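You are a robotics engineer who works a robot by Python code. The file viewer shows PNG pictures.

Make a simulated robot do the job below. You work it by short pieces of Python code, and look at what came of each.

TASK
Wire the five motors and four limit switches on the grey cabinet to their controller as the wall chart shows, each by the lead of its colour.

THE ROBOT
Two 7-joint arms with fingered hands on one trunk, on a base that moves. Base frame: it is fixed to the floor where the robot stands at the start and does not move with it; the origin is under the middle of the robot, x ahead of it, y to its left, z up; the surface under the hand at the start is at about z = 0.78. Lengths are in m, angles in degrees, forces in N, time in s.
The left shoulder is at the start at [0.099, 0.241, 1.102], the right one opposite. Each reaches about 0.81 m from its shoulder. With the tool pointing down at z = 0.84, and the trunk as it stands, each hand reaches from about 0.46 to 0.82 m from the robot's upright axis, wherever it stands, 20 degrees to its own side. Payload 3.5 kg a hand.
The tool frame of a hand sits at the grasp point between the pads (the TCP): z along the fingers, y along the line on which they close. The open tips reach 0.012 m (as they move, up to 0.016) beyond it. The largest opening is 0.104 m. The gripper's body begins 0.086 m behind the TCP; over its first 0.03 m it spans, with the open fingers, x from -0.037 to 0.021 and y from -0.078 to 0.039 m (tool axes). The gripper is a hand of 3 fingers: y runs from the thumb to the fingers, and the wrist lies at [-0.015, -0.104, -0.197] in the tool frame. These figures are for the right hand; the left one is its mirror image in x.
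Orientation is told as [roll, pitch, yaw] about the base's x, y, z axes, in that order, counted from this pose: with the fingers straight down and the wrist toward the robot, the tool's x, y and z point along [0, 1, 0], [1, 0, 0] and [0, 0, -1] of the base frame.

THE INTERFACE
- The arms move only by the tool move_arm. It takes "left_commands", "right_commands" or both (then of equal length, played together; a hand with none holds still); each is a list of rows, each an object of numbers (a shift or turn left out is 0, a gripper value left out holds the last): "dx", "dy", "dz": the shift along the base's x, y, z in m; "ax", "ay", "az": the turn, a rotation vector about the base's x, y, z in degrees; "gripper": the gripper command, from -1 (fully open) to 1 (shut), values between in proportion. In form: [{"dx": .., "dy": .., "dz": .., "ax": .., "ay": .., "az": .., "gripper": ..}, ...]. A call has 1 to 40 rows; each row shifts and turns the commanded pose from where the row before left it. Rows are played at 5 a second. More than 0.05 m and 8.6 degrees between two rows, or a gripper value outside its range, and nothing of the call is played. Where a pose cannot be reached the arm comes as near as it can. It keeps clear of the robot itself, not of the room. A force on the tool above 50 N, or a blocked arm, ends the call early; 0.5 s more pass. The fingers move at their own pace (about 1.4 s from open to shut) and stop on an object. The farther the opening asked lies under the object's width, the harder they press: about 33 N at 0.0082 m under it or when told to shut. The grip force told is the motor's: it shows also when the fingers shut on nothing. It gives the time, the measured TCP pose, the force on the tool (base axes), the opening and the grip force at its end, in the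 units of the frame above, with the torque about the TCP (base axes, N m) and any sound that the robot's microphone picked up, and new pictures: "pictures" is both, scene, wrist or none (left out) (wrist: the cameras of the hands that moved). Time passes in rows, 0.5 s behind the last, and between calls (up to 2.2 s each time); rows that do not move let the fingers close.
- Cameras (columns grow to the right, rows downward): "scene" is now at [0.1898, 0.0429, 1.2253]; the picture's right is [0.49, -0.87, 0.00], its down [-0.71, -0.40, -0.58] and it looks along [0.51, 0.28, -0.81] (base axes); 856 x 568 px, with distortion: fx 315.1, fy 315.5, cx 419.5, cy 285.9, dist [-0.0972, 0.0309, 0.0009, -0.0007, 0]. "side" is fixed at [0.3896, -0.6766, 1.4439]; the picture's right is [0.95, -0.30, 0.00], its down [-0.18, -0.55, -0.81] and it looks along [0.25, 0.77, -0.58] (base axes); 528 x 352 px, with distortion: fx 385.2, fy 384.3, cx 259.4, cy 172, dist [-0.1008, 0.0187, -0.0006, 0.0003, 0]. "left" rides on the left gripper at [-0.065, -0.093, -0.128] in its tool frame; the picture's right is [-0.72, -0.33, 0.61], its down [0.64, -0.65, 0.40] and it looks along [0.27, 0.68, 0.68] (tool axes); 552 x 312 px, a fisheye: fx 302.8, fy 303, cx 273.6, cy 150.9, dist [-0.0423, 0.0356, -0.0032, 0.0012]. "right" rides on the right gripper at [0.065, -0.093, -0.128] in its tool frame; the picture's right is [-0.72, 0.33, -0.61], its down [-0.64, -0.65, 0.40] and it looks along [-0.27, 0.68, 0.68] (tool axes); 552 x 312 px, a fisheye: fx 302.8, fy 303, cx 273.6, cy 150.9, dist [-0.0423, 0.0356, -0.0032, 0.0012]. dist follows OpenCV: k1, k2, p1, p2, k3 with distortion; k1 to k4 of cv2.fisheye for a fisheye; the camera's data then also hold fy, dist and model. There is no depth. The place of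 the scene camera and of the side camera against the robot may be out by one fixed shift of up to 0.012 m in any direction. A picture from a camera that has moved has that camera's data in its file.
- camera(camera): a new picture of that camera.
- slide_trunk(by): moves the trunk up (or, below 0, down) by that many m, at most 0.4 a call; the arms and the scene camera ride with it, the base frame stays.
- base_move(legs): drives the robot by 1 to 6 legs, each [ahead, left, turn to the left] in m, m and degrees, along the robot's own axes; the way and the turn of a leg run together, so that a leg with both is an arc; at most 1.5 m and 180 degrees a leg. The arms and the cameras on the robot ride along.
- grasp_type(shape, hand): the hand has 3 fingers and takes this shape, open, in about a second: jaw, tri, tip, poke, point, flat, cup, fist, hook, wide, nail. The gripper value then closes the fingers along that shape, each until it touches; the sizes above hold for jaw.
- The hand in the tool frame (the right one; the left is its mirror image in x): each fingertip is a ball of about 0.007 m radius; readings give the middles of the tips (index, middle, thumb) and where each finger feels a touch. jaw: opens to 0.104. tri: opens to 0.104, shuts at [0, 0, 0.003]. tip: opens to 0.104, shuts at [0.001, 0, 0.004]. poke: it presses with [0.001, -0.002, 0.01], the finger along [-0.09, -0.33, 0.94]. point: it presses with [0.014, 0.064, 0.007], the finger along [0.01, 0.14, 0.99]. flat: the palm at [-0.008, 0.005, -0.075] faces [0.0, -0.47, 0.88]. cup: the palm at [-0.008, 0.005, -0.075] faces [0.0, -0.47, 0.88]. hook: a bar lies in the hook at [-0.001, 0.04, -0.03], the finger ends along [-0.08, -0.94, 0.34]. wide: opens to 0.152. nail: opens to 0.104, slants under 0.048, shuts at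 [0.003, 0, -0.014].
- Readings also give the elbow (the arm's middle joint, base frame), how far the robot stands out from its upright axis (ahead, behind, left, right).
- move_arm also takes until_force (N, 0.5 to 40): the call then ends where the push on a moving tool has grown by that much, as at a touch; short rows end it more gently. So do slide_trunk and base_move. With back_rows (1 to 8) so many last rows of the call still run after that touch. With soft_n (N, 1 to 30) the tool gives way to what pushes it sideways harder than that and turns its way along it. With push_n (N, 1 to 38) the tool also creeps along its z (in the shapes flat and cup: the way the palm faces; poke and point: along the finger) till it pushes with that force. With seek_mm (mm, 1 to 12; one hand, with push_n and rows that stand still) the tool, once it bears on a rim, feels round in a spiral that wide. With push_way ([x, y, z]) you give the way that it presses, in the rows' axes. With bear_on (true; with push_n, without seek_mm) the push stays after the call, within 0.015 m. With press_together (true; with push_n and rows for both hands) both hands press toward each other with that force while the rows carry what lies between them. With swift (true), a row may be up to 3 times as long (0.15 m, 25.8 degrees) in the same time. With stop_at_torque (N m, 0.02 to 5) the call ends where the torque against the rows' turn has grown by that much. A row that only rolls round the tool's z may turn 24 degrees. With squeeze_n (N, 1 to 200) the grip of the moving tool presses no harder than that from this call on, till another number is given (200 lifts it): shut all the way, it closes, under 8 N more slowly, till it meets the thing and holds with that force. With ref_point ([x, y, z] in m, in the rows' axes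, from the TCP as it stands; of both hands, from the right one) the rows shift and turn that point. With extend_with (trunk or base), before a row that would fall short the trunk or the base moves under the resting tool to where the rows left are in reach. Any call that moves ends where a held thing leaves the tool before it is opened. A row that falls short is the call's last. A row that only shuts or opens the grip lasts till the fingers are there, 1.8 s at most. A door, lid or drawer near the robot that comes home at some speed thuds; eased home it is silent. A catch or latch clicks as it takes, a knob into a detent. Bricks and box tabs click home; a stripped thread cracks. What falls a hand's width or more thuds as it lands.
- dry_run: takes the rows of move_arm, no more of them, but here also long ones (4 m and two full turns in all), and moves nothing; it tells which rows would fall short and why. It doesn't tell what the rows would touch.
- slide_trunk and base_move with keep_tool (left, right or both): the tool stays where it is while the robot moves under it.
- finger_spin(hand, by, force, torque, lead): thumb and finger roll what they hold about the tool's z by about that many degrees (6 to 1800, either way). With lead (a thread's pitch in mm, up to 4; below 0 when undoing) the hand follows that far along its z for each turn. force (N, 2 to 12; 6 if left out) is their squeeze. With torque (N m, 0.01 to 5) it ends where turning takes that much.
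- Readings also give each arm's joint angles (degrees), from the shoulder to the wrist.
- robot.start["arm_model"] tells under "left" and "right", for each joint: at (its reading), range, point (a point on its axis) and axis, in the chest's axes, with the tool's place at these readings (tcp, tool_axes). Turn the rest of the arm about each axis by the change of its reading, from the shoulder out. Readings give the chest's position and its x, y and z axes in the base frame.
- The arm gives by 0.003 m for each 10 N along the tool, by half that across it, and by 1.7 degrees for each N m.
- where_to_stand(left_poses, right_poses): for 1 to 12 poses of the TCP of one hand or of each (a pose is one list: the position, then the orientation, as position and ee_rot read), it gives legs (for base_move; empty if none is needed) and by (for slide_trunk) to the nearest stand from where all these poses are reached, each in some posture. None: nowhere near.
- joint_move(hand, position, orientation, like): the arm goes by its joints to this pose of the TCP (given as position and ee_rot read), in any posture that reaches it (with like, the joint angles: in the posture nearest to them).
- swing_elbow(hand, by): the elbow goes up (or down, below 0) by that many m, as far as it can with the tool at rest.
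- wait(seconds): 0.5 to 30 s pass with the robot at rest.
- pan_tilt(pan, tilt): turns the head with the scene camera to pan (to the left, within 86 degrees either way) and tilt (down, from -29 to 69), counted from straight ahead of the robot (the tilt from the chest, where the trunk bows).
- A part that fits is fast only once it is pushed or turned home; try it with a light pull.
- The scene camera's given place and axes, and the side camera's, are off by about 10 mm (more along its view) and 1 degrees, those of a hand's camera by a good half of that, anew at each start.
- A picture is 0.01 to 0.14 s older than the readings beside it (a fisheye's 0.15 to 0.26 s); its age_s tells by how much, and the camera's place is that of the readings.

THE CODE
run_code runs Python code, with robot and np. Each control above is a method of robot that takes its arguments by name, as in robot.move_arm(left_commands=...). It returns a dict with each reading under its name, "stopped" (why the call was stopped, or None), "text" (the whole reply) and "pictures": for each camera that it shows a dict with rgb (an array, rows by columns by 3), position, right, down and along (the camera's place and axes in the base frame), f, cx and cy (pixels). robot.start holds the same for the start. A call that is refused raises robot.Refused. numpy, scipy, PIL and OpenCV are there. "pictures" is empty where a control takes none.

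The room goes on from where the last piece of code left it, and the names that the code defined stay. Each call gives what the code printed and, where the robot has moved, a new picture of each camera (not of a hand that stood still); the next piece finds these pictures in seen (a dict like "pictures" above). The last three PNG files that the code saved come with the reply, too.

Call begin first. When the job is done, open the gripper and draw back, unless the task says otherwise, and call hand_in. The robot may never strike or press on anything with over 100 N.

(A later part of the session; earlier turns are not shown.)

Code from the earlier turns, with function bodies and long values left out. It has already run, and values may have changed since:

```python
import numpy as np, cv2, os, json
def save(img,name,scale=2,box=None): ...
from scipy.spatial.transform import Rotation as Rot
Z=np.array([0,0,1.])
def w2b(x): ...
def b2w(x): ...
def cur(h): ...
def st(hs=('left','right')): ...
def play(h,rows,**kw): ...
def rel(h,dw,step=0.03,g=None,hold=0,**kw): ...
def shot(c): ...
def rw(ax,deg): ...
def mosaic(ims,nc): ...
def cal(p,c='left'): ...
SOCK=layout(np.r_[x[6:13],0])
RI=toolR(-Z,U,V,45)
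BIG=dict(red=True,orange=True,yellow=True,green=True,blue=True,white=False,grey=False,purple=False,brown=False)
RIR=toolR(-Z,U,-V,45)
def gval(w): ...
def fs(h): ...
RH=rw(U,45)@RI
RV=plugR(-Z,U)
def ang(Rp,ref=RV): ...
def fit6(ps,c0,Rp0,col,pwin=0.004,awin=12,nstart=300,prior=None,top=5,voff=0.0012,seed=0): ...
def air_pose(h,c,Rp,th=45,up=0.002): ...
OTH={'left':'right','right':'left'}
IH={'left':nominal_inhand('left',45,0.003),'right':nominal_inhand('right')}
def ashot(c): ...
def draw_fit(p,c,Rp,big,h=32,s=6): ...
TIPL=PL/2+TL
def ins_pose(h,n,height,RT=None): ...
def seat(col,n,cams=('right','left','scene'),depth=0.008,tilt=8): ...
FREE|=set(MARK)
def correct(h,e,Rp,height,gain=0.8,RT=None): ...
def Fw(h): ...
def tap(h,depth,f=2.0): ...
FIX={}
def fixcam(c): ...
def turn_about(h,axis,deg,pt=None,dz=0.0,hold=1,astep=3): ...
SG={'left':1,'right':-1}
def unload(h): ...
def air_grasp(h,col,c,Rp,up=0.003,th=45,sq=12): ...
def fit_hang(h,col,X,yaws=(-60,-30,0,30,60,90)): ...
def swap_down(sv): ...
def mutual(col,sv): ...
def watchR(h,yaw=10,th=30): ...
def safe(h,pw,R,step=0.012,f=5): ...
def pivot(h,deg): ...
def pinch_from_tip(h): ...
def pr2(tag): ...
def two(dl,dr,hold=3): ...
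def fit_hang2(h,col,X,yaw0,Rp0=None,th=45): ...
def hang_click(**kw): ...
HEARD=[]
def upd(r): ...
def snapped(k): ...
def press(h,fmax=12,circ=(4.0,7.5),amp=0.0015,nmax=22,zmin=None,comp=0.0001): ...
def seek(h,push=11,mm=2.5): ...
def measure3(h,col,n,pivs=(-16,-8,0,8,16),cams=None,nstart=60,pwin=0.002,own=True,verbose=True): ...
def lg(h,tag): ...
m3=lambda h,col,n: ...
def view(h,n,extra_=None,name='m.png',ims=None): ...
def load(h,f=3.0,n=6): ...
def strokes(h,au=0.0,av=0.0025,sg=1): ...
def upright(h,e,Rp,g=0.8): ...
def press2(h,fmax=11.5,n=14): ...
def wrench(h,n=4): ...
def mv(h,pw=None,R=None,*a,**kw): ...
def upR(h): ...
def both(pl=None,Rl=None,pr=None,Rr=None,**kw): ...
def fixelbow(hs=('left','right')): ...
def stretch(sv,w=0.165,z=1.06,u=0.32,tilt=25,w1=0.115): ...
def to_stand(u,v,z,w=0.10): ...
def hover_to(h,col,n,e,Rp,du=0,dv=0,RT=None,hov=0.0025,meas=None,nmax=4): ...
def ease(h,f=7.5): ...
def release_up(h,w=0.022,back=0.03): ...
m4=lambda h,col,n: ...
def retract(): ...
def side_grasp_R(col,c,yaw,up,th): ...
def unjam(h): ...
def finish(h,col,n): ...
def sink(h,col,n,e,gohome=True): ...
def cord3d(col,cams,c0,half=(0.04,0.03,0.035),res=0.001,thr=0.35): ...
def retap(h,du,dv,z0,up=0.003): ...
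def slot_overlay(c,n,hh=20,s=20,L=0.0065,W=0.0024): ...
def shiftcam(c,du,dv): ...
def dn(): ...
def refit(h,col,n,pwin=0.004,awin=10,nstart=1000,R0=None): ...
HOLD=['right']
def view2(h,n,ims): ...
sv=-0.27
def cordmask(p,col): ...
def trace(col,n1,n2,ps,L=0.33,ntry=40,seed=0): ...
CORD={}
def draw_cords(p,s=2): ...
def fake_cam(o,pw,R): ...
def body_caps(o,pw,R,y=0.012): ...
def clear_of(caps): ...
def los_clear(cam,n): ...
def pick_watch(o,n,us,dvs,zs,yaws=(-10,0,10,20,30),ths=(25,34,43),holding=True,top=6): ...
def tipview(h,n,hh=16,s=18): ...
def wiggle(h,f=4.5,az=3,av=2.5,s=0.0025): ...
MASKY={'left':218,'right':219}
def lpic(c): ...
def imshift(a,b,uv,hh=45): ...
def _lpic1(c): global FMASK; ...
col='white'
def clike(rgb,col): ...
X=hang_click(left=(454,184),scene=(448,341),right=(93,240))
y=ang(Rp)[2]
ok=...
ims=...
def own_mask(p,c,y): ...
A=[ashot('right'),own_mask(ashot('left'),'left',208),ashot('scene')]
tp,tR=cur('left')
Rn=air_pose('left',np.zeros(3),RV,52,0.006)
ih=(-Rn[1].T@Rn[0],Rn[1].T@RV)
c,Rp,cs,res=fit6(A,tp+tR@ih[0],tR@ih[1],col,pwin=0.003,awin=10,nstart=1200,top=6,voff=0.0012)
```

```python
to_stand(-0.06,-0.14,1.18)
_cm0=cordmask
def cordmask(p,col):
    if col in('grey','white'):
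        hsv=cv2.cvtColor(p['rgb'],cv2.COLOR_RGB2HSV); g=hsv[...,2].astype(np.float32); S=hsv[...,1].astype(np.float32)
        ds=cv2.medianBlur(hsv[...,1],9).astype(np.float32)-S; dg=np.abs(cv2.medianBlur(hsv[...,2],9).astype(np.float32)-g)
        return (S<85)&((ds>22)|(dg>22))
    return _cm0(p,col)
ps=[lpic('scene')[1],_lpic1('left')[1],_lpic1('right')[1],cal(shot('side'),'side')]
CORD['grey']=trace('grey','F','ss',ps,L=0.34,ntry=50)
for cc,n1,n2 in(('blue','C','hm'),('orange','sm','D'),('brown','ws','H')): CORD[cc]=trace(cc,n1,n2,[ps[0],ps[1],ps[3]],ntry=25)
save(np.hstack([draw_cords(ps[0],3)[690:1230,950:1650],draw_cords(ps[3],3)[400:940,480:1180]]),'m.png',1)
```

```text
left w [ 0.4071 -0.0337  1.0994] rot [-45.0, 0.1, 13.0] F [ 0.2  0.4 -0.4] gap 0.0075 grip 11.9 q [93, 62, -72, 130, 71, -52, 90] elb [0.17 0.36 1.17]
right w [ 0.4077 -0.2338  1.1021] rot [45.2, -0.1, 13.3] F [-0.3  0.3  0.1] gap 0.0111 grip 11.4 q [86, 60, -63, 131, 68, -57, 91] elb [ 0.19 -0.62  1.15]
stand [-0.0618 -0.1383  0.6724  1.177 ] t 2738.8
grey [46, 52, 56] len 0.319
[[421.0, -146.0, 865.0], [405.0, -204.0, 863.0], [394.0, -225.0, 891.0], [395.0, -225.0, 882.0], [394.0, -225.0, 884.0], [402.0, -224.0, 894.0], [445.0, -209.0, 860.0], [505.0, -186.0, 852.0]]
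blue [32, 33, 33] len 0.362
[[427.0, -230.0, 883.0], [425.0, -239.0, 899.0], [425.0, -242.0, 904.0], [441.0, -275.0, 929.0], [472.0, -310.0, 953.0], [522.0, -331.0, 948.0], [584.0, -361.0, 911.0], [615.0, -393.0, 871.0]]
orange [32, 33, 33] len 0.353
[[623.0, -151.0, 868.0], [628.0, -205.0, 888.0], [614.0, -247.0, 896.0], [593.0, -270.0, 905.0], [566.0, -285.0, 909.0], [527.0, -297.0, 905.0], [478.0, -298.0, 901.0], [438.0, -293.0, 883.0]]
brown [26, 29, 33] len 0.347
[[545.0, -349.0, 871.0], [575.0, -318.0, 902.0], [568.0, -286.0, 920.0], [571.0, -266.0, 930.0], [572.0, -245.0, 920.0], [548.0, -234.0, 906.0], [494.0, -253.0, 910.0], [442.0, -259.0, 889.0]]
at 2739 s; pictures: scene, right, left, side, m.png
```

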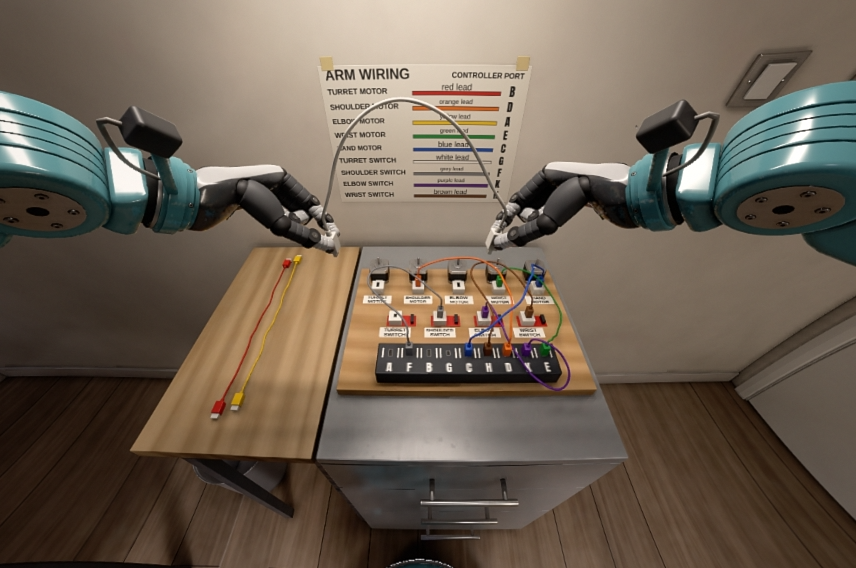

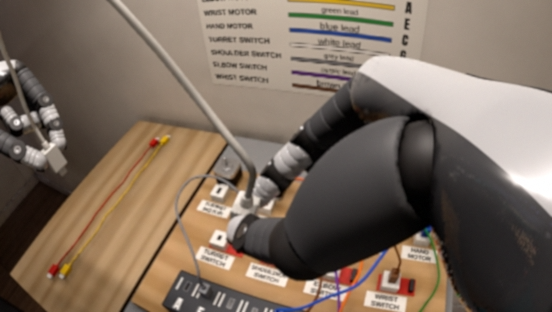

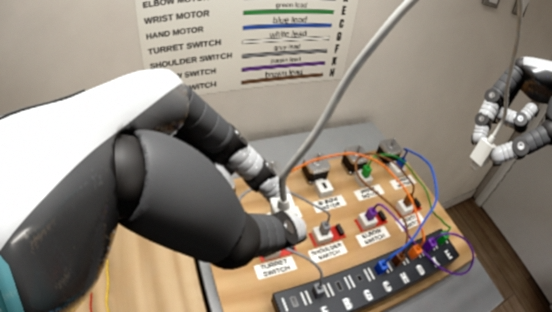

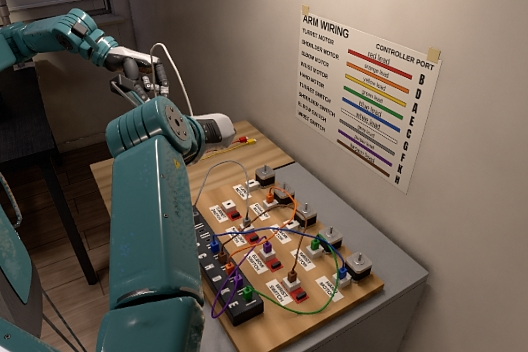

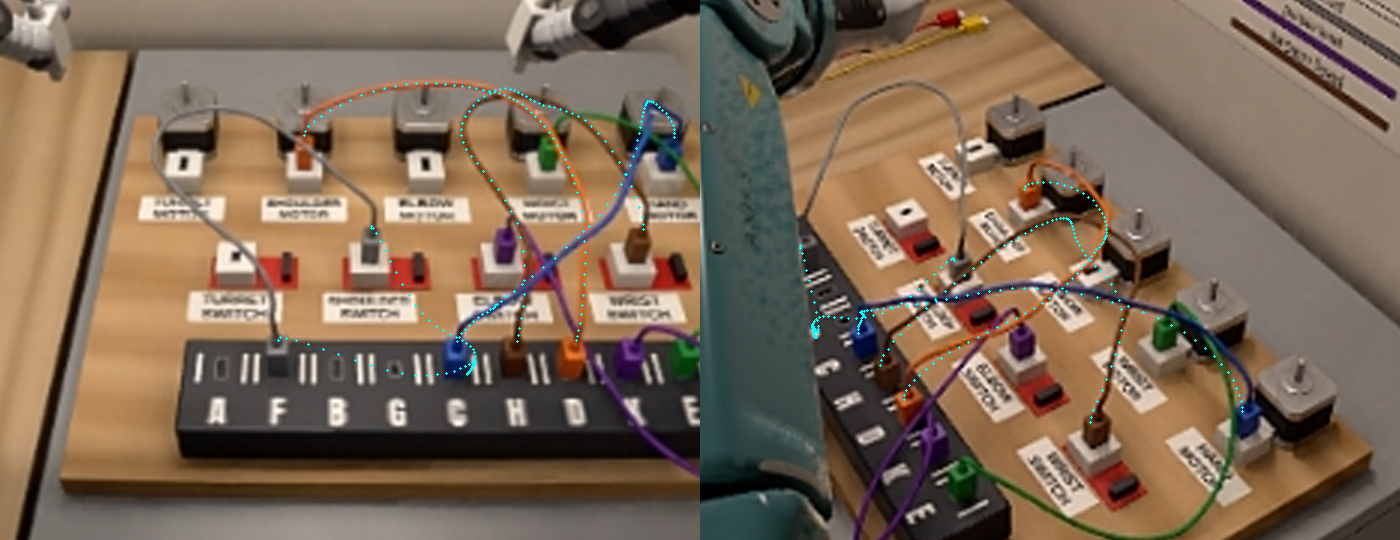

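```python
def polymask(p,pts):
    m=np.zeros(p['rgb'].shape[:2],np.uint8); cv2.polylines(m,[np.round(np.array(pts)).astype(np.int32)],False,1,1); return m>0
_cm1=cordmask
def cordmask(p,col): return p['pm'] if col=='manual' else _cm1(p,col)
pa=dict(ps[0]); pa['pm']=polymask(pa,(np.array([(277,340),(272,290),(250,250),(205,210),(165,175),(155,140),(180,112),(220,106),(280,128),(335,170),(372,205),(372,235)])+[950,690])/3)
pb=dict(ps[3]); pb['pm']=polymask(pb,(np.array([(795,250),(800,225),(820,170),(850,110),(885,88),(920,84),(950,105),(963,150),(963,210),(960,260)])+[-220,400])/3)
CORD['grey']=trace('manual','F','ss',[pa,pb],L=0.35,ntry=30)
for h_,n_ in(('left','ts'),('right','G')):
    pw,R=ins_pose(h_,n_,0.0); print(h_,n_,pw.round(4),clear_of(body_caps(h_,pw,R)))
WL=pick_watch('left','G',(-0.06,-0.045,-0.03,0.0,0.03,0.05),(0.075,0.09,0.11),(0.90,0.915,0.93),yaws=(-20,-10,0,10,20),top=5)
WL=pick_watch('right','ts',(-0.06,-0.04,-0.02,0.0),(0.065,0.08,0.10),(0.885,0.90,0.915),yaws=(-20,-10,0,10,20),top=5)
```

```text
manual [10, 11, 11] len 0.356
[[433.0, -119.0, 887.0], [466.0, -93.0, 914.0], [517.0, -50.0, 922.0], [563.0, -58.0, 916.0], [582.0, -78.0, 908.0], [578.0, -91.0, 902.0], [568.0, -125.0, 892.0], [540.0, -165.0, 869.0]]
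left ts [ 0.5263 -0.0855  0.8502] {'blue': 149, 'orange': 79, 'brown': 149, 'grey': -2}
right G [ 0.427  -0.1942  0.8646] {'blue': -12, 'orange': 33, 'brown': 4, 'grey': 62}
(248, [0.427, -0.099, 0.9], -10, 34, [364.0, 260.0], np.float64(0.248), 47, 42, {'blue': 106, 'orange': 174, 'brown': 140, 'grey': 5}, {'blue': 37, 'orange': 102, 'brown': 69, 'grey': 42})
(249, [0.397, -0.114, 0.9], -20, 34, [346.0, 244.0], np.float64(0.249), 47, 27, {'blue': 95, 'orange': 162, 'brown': 128, 'grey': 14}, {'blue': 37, 'orange': 102, 'brown': 69, 'grey': 53})
(254, [0.397, -0.114, 0.9], -10, 34, [338.0, 231.0], np.float64(0.253), 46, 21, {'blue': 94, 'orange': 161, 'brown': 128, 'grey': 16}, {'blue': 37, 'orange': 102, 'brown': 69, 'grey': 49})
(254, [0.427, -0.099, 0.9], -20, 43, [386.0, 265.0], np.float64(0.237), 54, 66, {'blue': 111, 'orange': 178, 'brown': 145, 'grey': 7}, {'blue': 37, 'orange': 102, 'brown': 69, 'grey': 50})
(254, [0.427, -0.099, 0.9], -10, 43, [381.0, 248.0], np.float64(0.243), 52, 57, {'blue': 111, 'orange': 175, 'brown': 145, 'grey': 5}, {'blue': 37, 'orange': 102, 'brown': 69, 'grey': 46})
(245, [0.507, -0.153, 0.885], -20, 43, [183.0, 246.0], np.float64(0.231), 52, 49, {'blue': 16, 'orange': 55, 'brown': 14, 'grey': 17}, {'blue': 105, 'orange': 101, 'brown': 119, 'grey': 29})
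(245, [0.507, -0.153, 0.885], -10, 43, [191.0, 234.0], np.float64(0.235), 51, 42, {'blue': 6, 'orange': 48, 'brown': 9, 'grey': 16}, {'blue': 97, 'orange': 101, 'brown': 108, 'grey': 36})
(246, [0.487, -0.153, 0.885], -20, 43, [188.0, 224.0], np.float64(0.242), 49, 48, {'blue': 16, 'orange': 56, 'brown': 19, 'grey': 28}, {'blue': 103, 'orange': 101, 'brown': 122, 'grey': 24})
(246, [0.487, -0.153, 0.885], -10, 43, [199.0, 213.0], np.float64(0.245), 48, 42, {'blue': 11, 'orange': 51, 'brown': 14, 'grey': 31}, {'blue': 94, 'orange': 101, 'brown': 112, 'grey': 30})
(247, [0.487, -0.168, 0.885], -20, 43, [170.0, 224.0], np.float64(0.247), 48, 65, {'blue': 7, 'orange': 43, 'brown': 9, 'grey': 30}, {'blue': 94, 'orange': 101, 'brown': 113, 'grey': 28})
at 2739 s; pictures: none, as the robot has not moved
```

```python
h='left'; o='right'; n='ts'; FIX.clear()
pw,R=ins_pose(h,n,0.012); pwo=np.array([0.484,-0.165,0.892]); Ro=watchR(o,-15,43)
both(pw+[0,0.0,0.13],R,pwo+[0,-0.02,0.10],Ro,step=0.015,astep=4)
both(pw+[0,-0.008,0.07],R,pwo+[0,0,0.05],Ro,step=0.010,astep=4)
print(safe(o,pwo+[0,0,0.02],Ro,f=3),safe(h,pw+[0,-0.005,0.025],R,f=3),safe(o,pwo,Ro,f=3),safe(h,pw,R,f=3)); upd(robot.wait(seconds=0.6)); fixcam(o)
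HOLD[:]=['left']; MASKY['left']=208
e,Rp,ims=measure3(h,col,n,pivs=(-8,0,8),pwin=0.003,nstart=150); view(h,n,ims=ims); save(tipview(h,n),'a.png',0.7)
```

```text
True True True True
fix right 3 [-0.8  1.1 -0.4]
left ts tip [-1.  -0.8 12.7] top [-0.1 -0.2 43.1] ang [-1.2  1.7  1.4] pinch 26.6 [-1, 7, 22] [(0.174, -1.2), (0.163, -1.3), (0.112, 9.6)]
at 2750 s; pictures: scene, right, left, side, m.png, a.png
```

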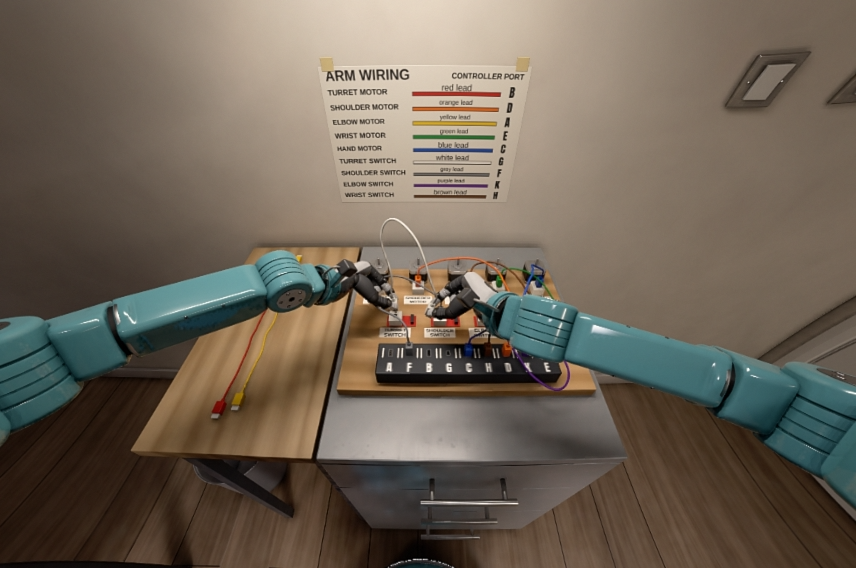

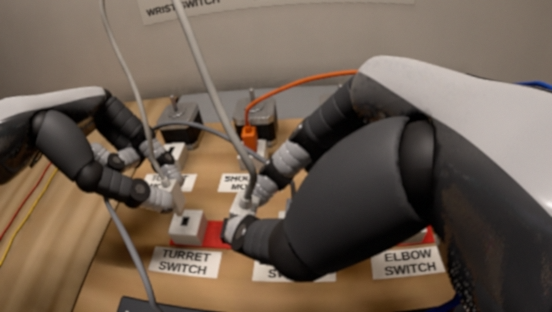

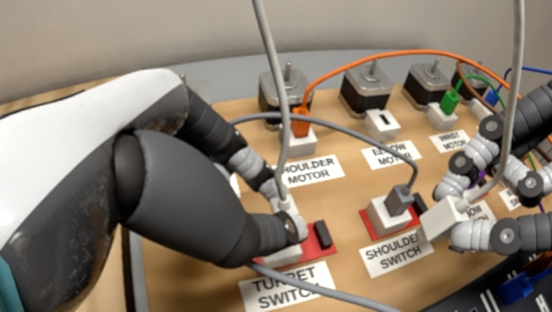

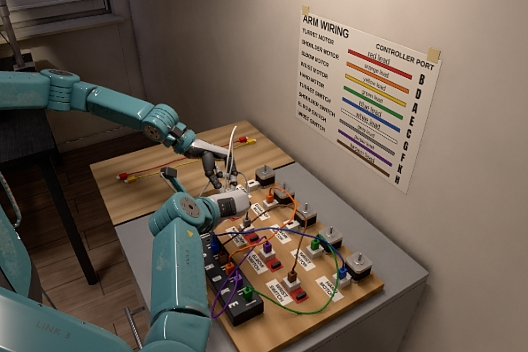

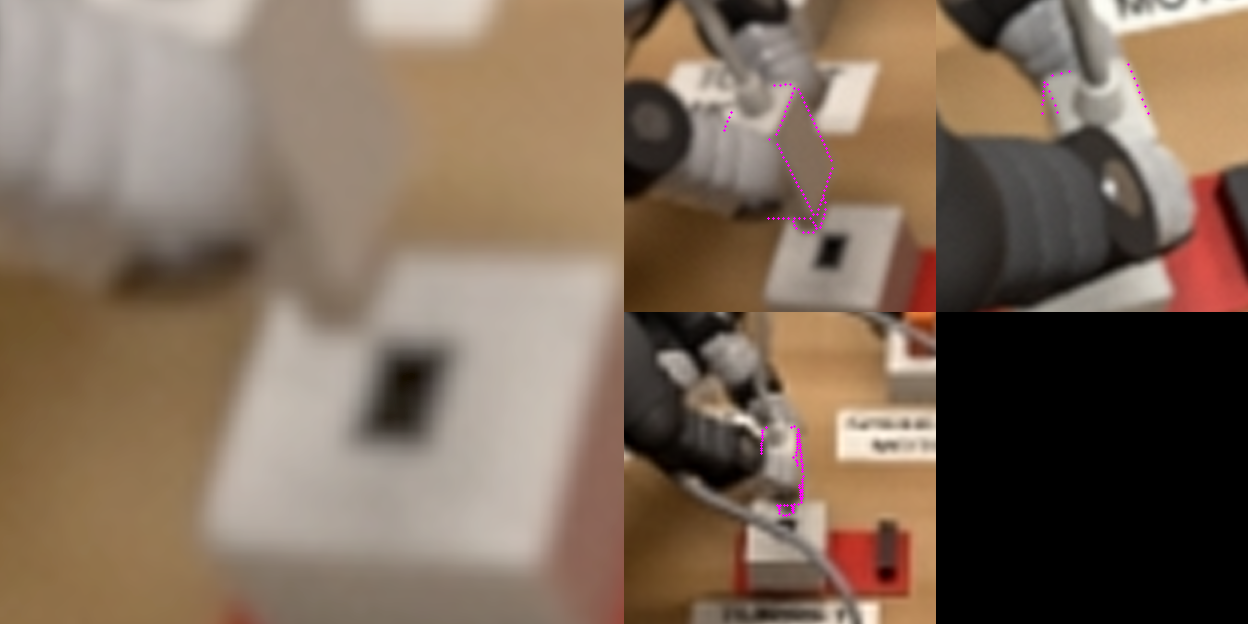

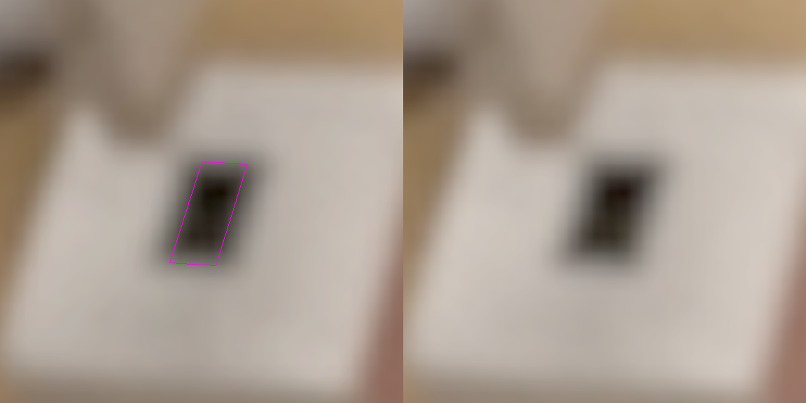

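```python
e,Rp=hover_to(h,col,n,e,Rp); e,Rp,ims=m3(h,col,n); a=tipview(h,n)
d,s_=tap(h,0.010,2.5); load(h,2.8); lg(h,'tap %.1f'%(d*1e3)); e,Rp,ims=m3(h,col,n); view(h,n,ims=ims); save(np.vstack([a,tipview(h,n)]),'a.png',0.7)
```

```text
left ts tip [-1.  -0.1  3.7] top [ 0.6  1.3 34.1] ang [-2.4  3.1  3.3] pinch 27.5 [-1, 6, 22] [(0.177, -2.4), (0.169, -2.5)]
left ts tip [-0.4 -0.   2.5] top [ 1.2  0.5 33. ] ang [-0.8  3.2  3.4] pinch 25.8 [-1, 7, 22] [(0.194, -0.8), (0.192, -3.5)]
left ts tip [-2.5 -0.7  2.6] top [-0.1 -0.3 33. ] ang [-0.7  4.6  0.6] pinch 27.9 [-1, 6, 22] [(0.194, -0.7), (0.194, -0.7)]
left ts tip [-3.3 -0.6  2.9] top [ 0.4 -0.1 33.2] ang [-1.   6.9 -0. ] pinch 26.6 [-1, 5, 22] [(0.242, -1.0), (0.241, -2.1)]
left ts tip [-3.6 -1.2  2.6] top [ 1.3  0.  32.7] ang [-2.3  9.2  0.3] pinch 26.9 [-1, 5, 22] [(0.245, -2.3), (0.236, -1.6)]
tap 4.7 [527.2 -85.  847.2] F [0.3 0.1 2.9] Tz 0.00
left ts tip [-0.  -0.3 -2.5] top [ 1.7  0.3 27.9] ang [-1.1  3.1  0.7] pinch 25.9 [-1, 7, 22] [(0.187, -1.1), (0.178, 0.3)]
at 2759 s; pictures: scene, left, side, m.png, a.png
```

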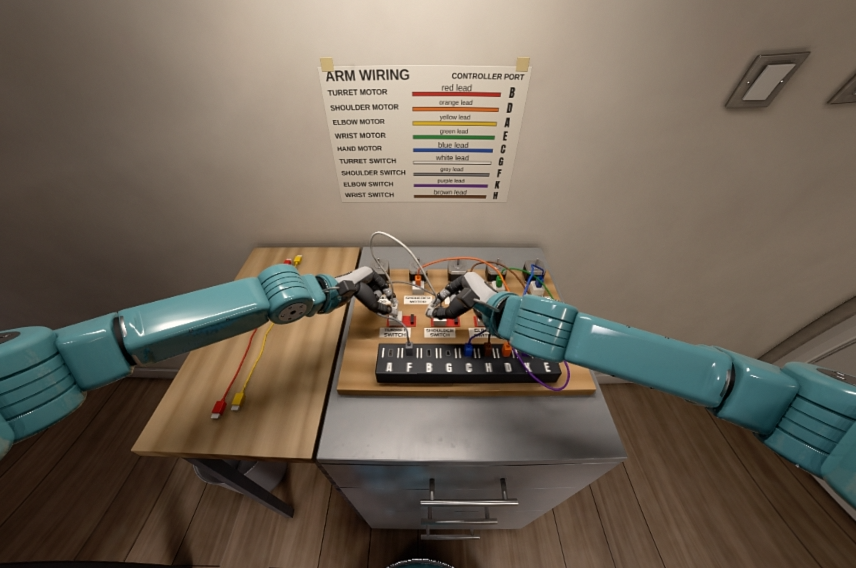

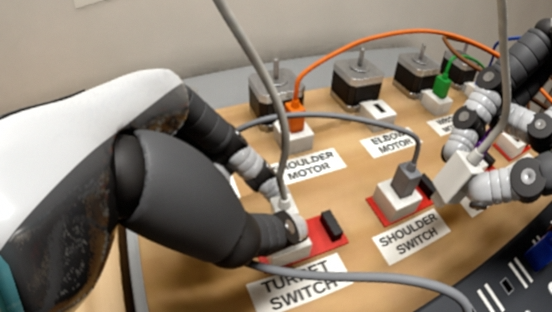

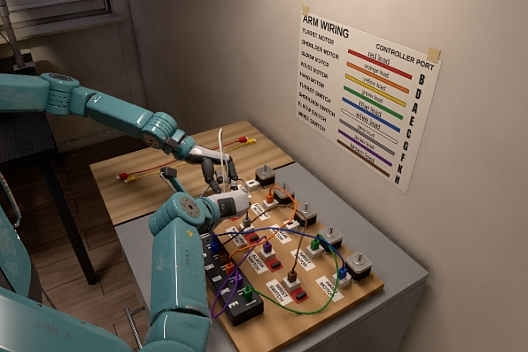

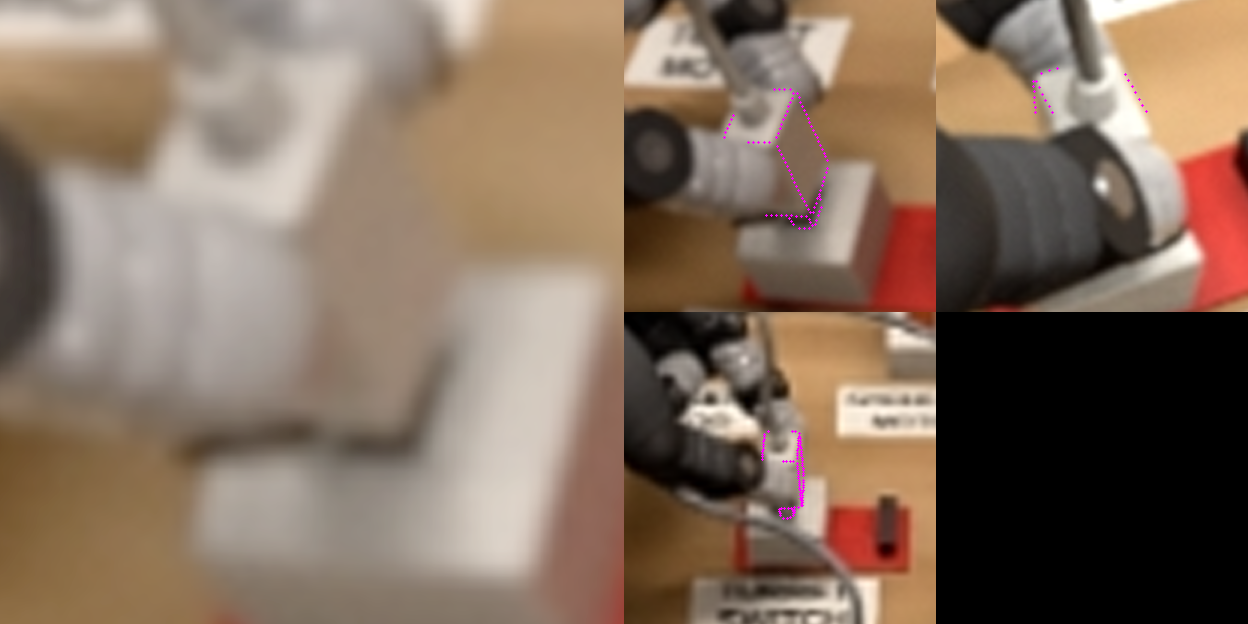

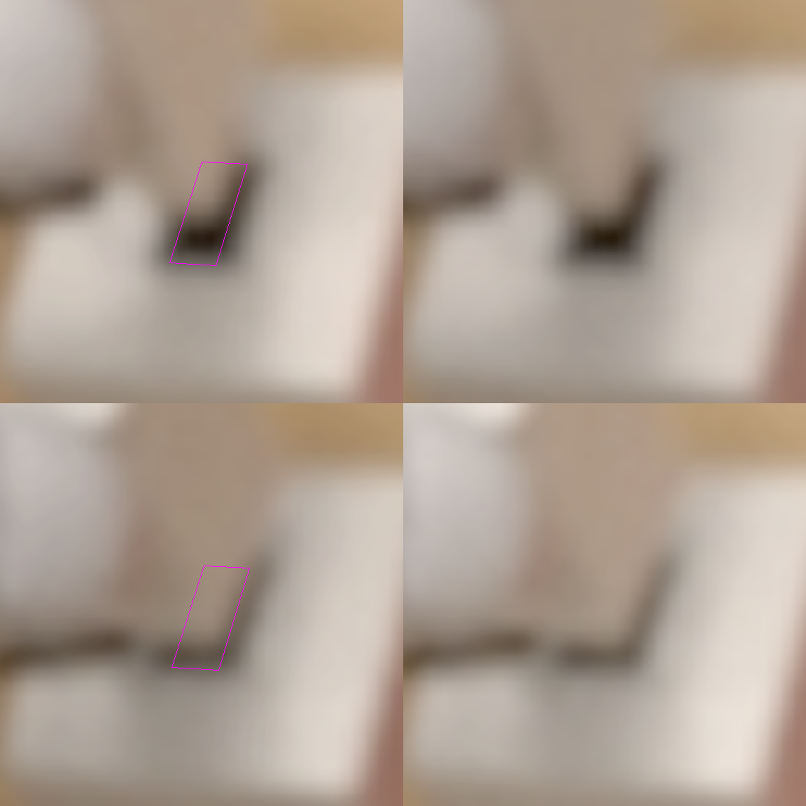

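```python
print('hand turned by',np.degrees(b2w(Rot.from_matrix(cur(h)[1]@R.T).as_rotvec())).round(1)); fs(h)
def fit_in(h,col,n,depth=0.002,cams=None,awin=10,nstart=600):
    ps=[lpic(c_)[1] for c_ in (cams or (OTH[h],h,'scene'))]; S=w2b(SOCK[n]); c0=S+Z*(TIPL-depth)
    def pr(cc,RR):
        t=RR[:,0]; m=cc+t*((cc-S)@Z)/max(-t@Z,0.5); return np.sum(((m-S)[:2]/0.0004)**2)
    c,Rp,cs,res=fit6(ps,c0,RV,col,pwin=0.0025,awin=awin,nstart=nstart,top=5,voff=0.001,prior=pr)
    e=b2w(c+Rp[:,0]*TIPL)-SOCK[n]; tp,tR=cur(h); IH[h]=(tR.T@(c-tp),tR.T@Rp); print('in-slot tip',(e*1e3).round(1),'ang',ang(Rp),'pinch %.1f'%pinch_from_tip(h),[r_[0] for r_ in res[:3]])
    return e,Rp,[draw_fit(p,c_,Rp,BIG[col],39,4) for p,c_ in zip(ps,cs)]
e,Rp,ims=fit_in(h,col,n); e2,Rp2,ims2=fit_in(h,col,n,cams=(o,)); save(mosaic(ims+ims2,2),'m.png',1.6)
```

```text
hand turned by [ 2.  -6.4 -4.3]
left p [ 0.5272 -0.085   0.8472] F [0.3 0.1 2.9] gap 0.0075 grip 12.0 tips [0.0009, 0.0124, 0.0045] [-0.0008, -0.0119, 0.0025] touch [[0.0003, 0.0082, 0.0044], None, [-0.0005, -0.0071, 0.0036]]
in-slot tip [-0.   0.1 -1.8] ang [-0.1  1.3 -1.3] pinch 25.7 [0.234, 0.226, 0.209]
in-slot tip [-0.1  0.2 -1.5] ang [ 0.4  1.  -6.4] pinch 25.4 [0.104, 0.096, 0.092]
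at 2759 s; pictures: m.png
```

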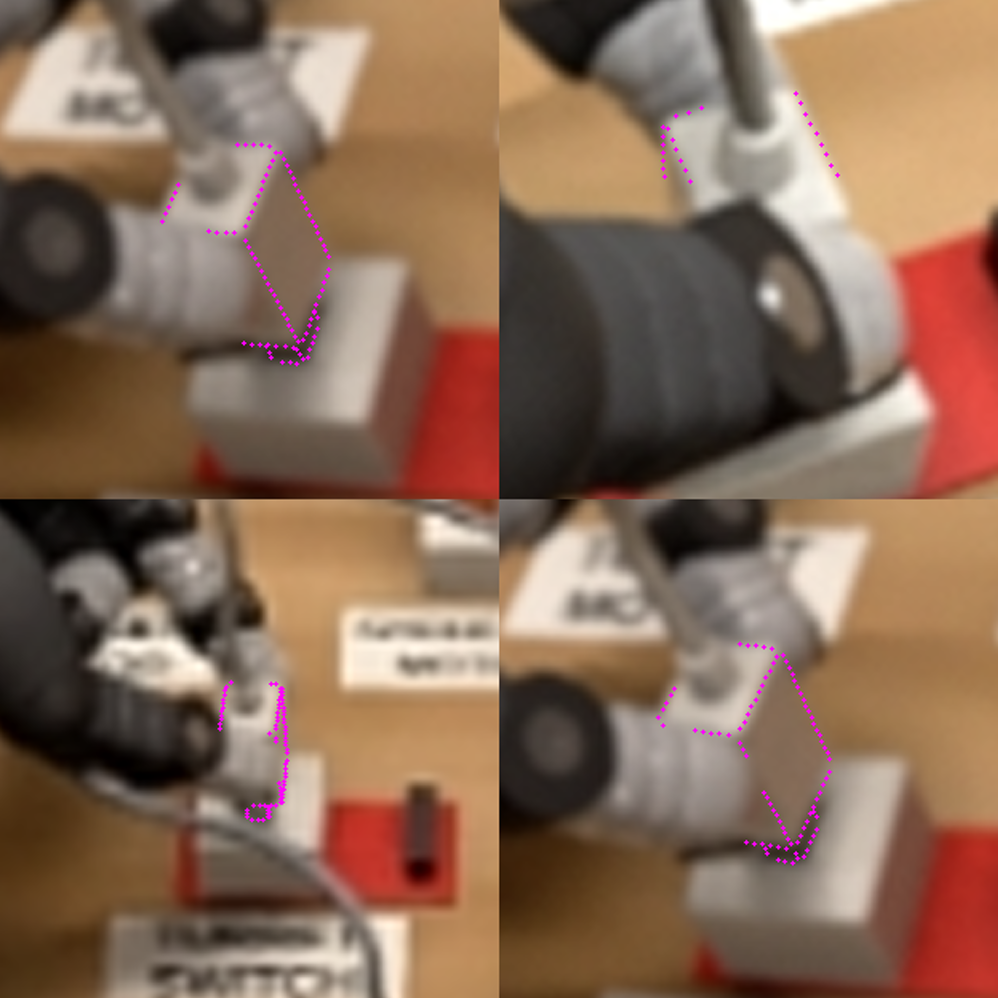

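```python
k=len(HEARD); turn_about(h,Z,2,hold=2); wiggle(h,4,az=3,s=0.002); e,Rp,ims=fit_in(h,col,n,0.003)
if e[2]>-0.0045: wiggle(h,5.5,az=4,s=0.0025); e,Rp,ims=fit_in(h,col,n,0.004)
if e[2]<-0.004: sn=snapped(k) or press2(h,fmax=12.5); print(sn); e,Rp,ims=fit_in(h,col,n,0.007)
view(h,n,ims=ims); fs(h)
```

```text
strokes [[0.3, 0.3, 5.1], [0.6, 1.1, 4.7], [0.4, 0.0, 5.2]]
[[-0.6, 0.6, 5.5], [0.7, 0.0, 4.0]]
wiggle [527.6 -85.7 845.3] F [0.4 0.  5.2] Tz -0.01
in-slot tip [-0.1  0.  -4.2] ang [1.1 1.8 2.1] pinch 26.2 [0.227, 0.226, 0.225]
strokes [[0.5, -0.4, 6.0], [1.4, 2.0, 6.6], [1.3, 0.2, 5.8]]
[[0.7, 0.8, 5.8], [1.2, -0.2, 3.8]]
wiggle [526.6 -85.9 843.7] F [1.3 0.2 5.8] Tz 0.01
in-slot tip [-0.1 -0.1 -5.2] ang [0.6 1.5 3.4] pinch 25.6 [0.225, 0.225, 0.225]
  >> heard: snap
press [(0.0, 6.5), (0.5, 8.2), (3.8, 7.9), (4.3, 7.8)] [-0.3  1.   9.4]
True
in-slot tip [-0.5  0.1 -8.1] ang [2.7 3.9 3.9] pinch 25.6 [0.251, 0.25, 0.25]
left p [ 0.5275 -0.0868  0.8407] F [-0.3  1.   9.4] gap 0.0075 grip 12.1 tips [0.0009, 0.0124, 0.0045] [-0.0017, -0.0119, 0.0034] touch [[-0.0015, 0.0069, 0.0041], None, [-0.0021, -0.0068, 0.0044]]
at 2788 s; pictures: scene, left, side, m.png
```

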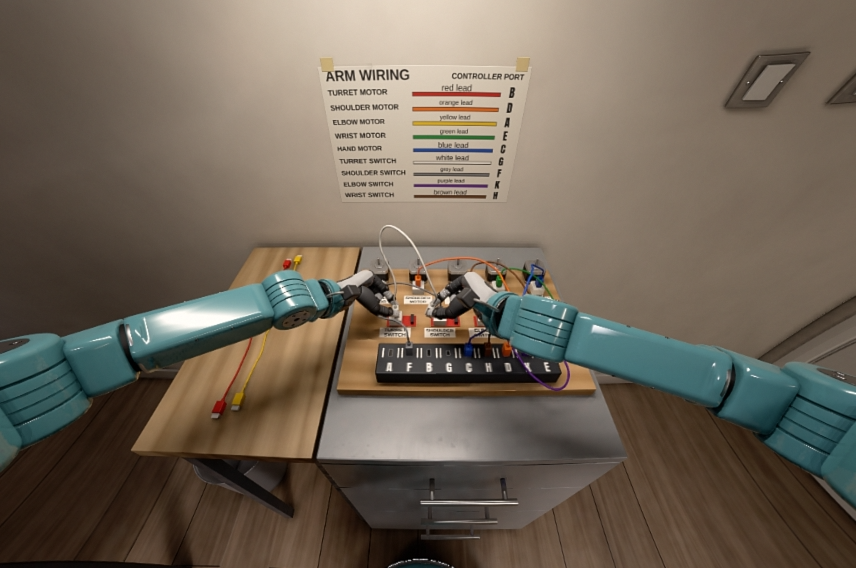

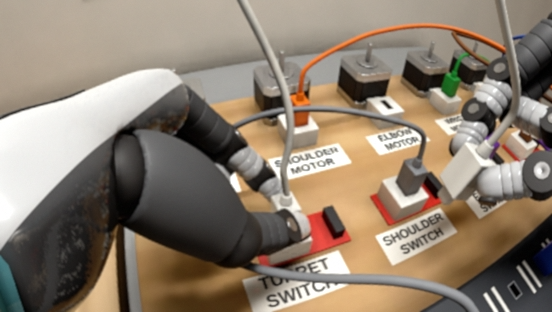

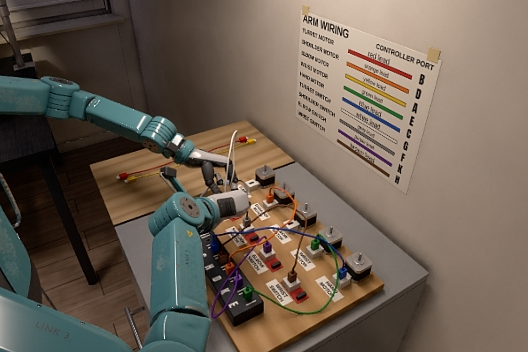

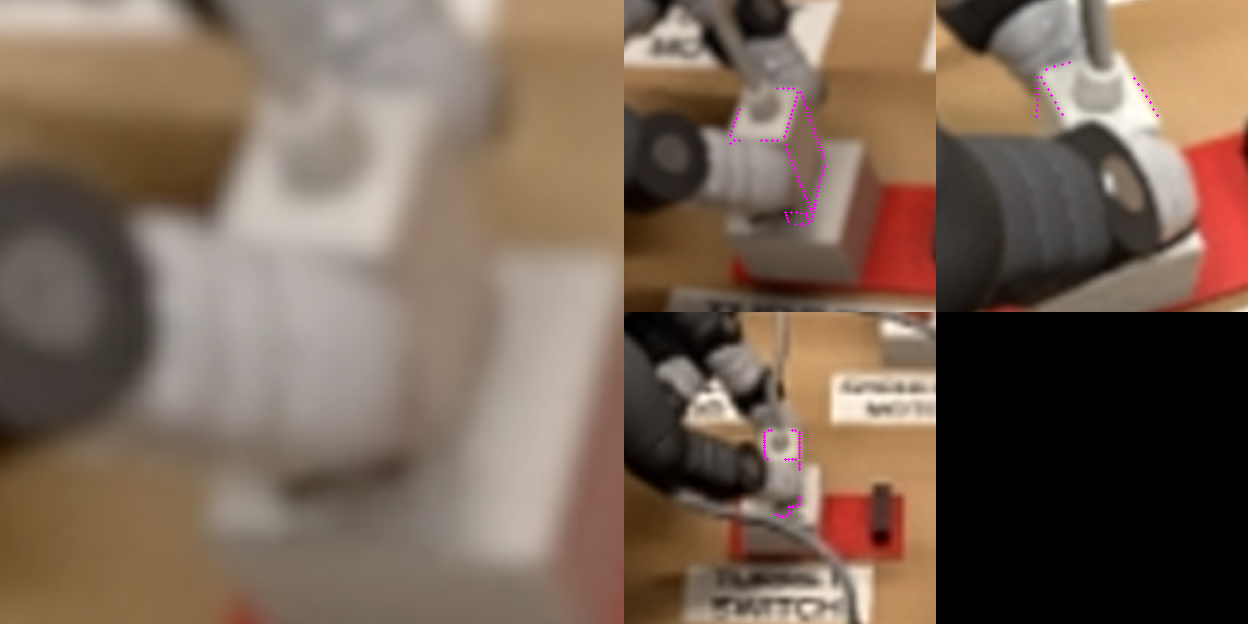

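```python
def release_steep(h,w=0.022):
    unload(h); play(h,[{'gripper':gval(w)},{'dx':0.}])
    for d_ in ((0,SG[h]*0.014,0.022),(0,SG[h]*0.012,0.035),(0,SG[h]*0.02,0.035)):
        r=rel(h,d_,step=0.006,until_force=3)
        if r['stopped']: print('release met something',Fw(h)); break
    rel(h,(0,0,0),hold=2)
release_steep(h); FREE.discard('ts'); HOLD[:]=[]
c,Rp,ims=seat(col,'ts'); save(np.hstack(ims),'m.png',1); st()
```

```text
white ts top mm [ 0.2 -0.1 22.1] ang [ 0.  -0.3  0.9] score [0.288, 0.288, 0.288]
left w [ 0.5273 -0.0398  0.9333] rot [-41.0, -0.2, 13.5] F [-0.1  0.2 -0.7] gap 0.0226 grip 0.0 q [79, 46, -82, 98, 60, -34, 74] elb [0.23 0.3  1.1 ]
right w [ 0.4841 -0.1624  0.8927] rot [47.3, -0.5, -1.5] F [-0.1  0.4  0.9] gap 0.012 grip 12.0 q [59, 38, -74, 111, 14, -51, 116] elb [ 0.22 -0.54  1.02]
stand [-0.0618 -0.1383  0.6724  1.1796] t 2798.2
at 2798 s; pictures: scene, left, side, m.png
```

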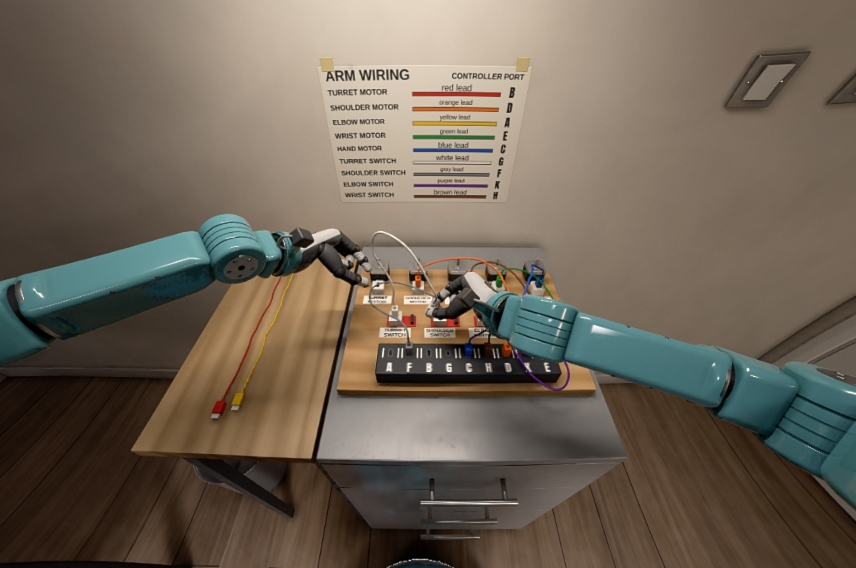

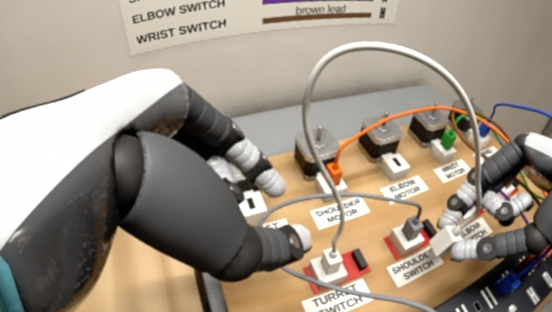

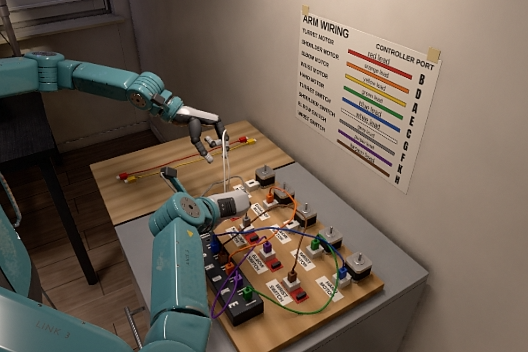

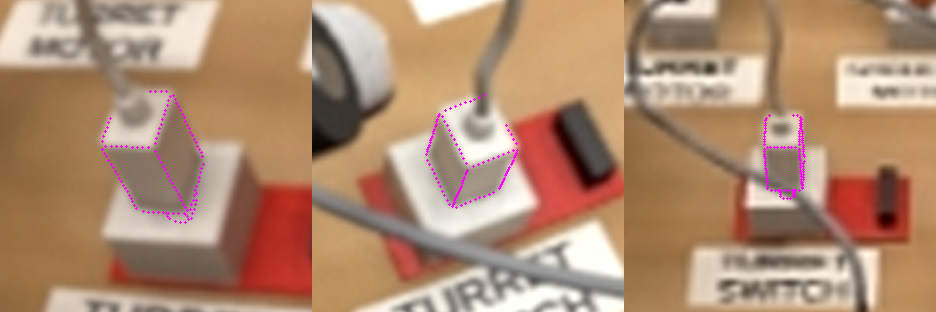

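```python
h='right'; o='left'; n='G'; FIX.clear()
pw,R=ins_pose(h,n,0.012); Ro=watchR(o,-18,34); print(pw, np.degrees(Rot.from_matrix(R@RIR.T).as_rotvec()).round(1))
r=rel('left',(0,0.04,0.03),step=0.012,until_force=3); mv('left',(0.39,-0.01,0.96),Ro,step=0.015,g=gval(0.012))
print(safe(h,(0.47,-0.165,0.93),None if False else cur(h)[1],f=3),safe(h,(pw[0],-0.175,0.92),R,f=3),safe(h,(pw[0],-0.18,0.89),R,f=3),safe(h,pw,R,f=3))
print(safe(o,(0.39,-0.06,0.915),Ro,f=3),safe(o,(0.392,-0.110,0.90),Ro,f=3)); upd(robot.wait(seconds=0.6)); fixcam(o)
HOLD[:]=['right']; MASKY['right']=216
e,Rp,ims=measure3(h,col,n,pivs=(-8,0,8),pwin=0.003,nstart=150); e2,Rp2,ims2=refit(h,col,n,pwin=0.002,nstart=500); view(h,n,ims=ims); save(tipview(h,n),'a.png',0.7)
```

```text
[ 0.427  -0.1942  0.8766] [-9.8 -1.3 -3.9]
True True True True
True True
fix left 9 [ 0.  -1.  -0.1]
right G tip [-0.2  0.7 11.8] top [ 2.   0.9 42.2] ang [-0.3  4.   0.9] pinch 25.7 [-1, 12, 20] [(0.181, -0.3), (0.181, -0.5), (0.177, -0.2)]
refit tip [-0.1  2.1 12.6] ang [ 1.9  2.2 -1.9] pinch 25.6 [0.205, 0.202, 0.168, 0.166]
at 2817 s; pictures: scene, right, left, side, m.png, a.png
```

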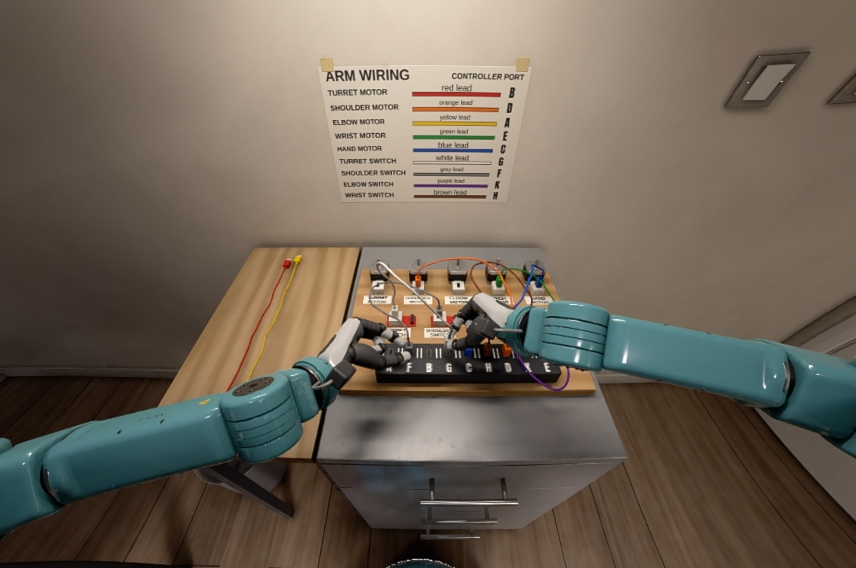

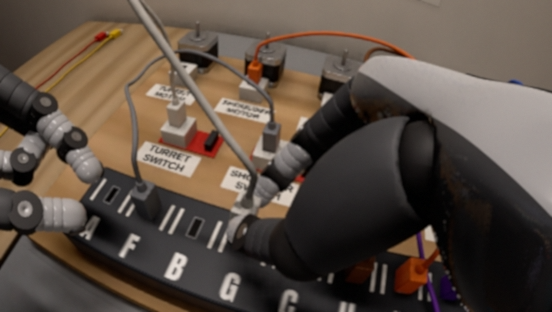

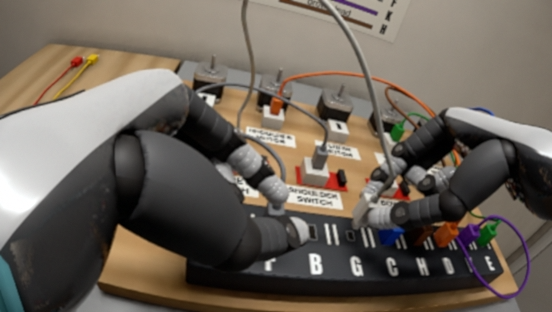

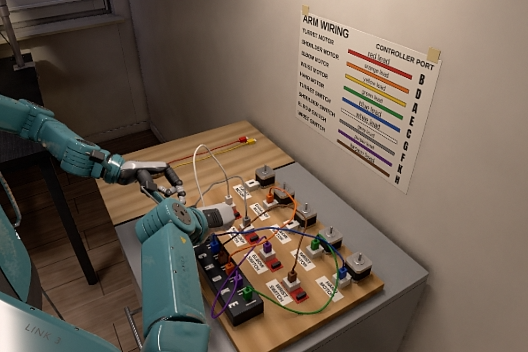

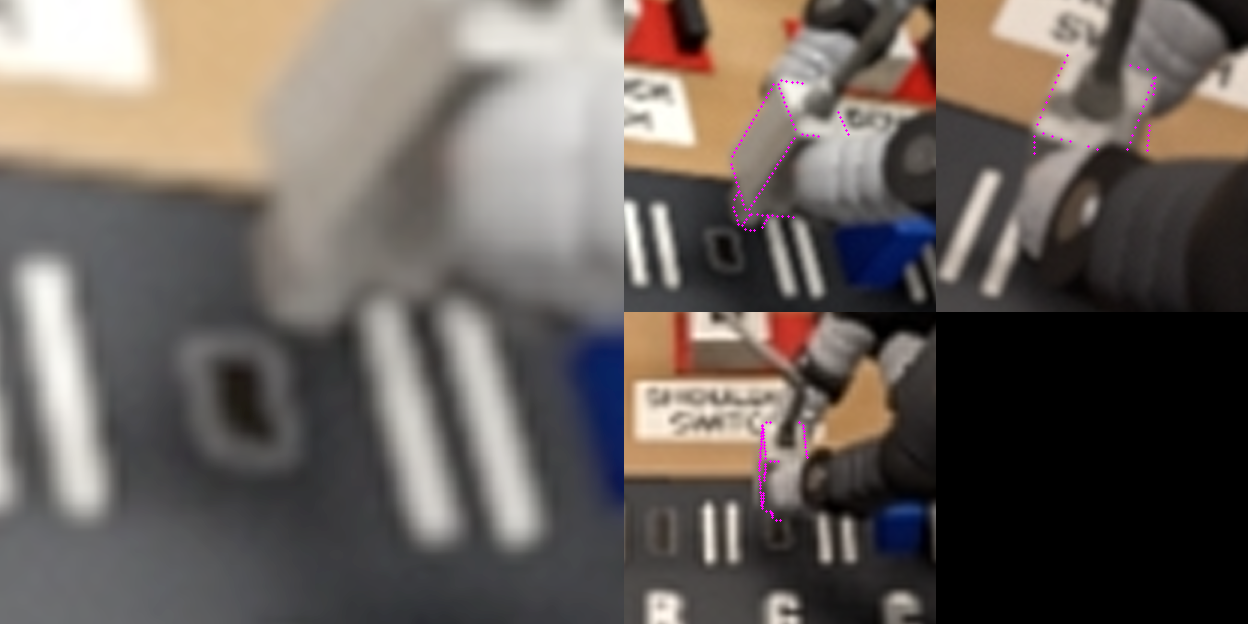

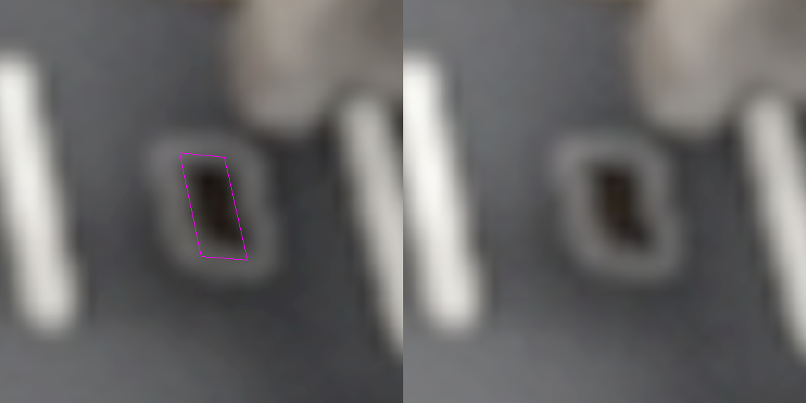

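```python
def mavg(h,col,n):
    e1,R1,ims=m3(h,col,n); e2,R2,_=refit(h,col,n,pwin=0.002,awin=6,nstart=400)
    Rm=Rot.from_matrix(np.array([R1,R2])).mean().as_matrix(); em=(e1+e2)/2; tp,tR=cur(h); c_=w2b(SOCK[n]+em)-Rm[:,0]*TIPL; IH[h]=(tR.T@(c_-tp),tR.T@Rm)
    return em,Rm,ims
e=(e+e2)/2; Rp=Rot.from_matrix(np.array([Rp,Rp2])).mean().as_matrix()
correct(h,e*[0.9,0.9,1],Rp,0.003,gain=0.7); upd(robot.wait(seconds=0.5)); print(Fw(h).round(1))
e,Rp,ims=mavg(h,col,n); view(h,n,ims=ims); save(tipview(h,n),'a.png',0.7)
```

```text
[ 0.2 -0.3  0.2]
right G tip [ 0.4 -0.   2.4] top [ 0.4 -0.5 32.9] ang [ 0.9  0.1 -2. ] pinch 23.3 [-1, 11, 18] [(0.17, 0.9), (0.164, 1.4)]
refit tip [ 0.7 -0.3  2.4] ang [ 0.2 -0.4 -1.7] pinch 24.6 [0.185, 0.185, 0.184, 0.158]
at 2818 s; pictures: scene, right, side, m.png, a.png
```

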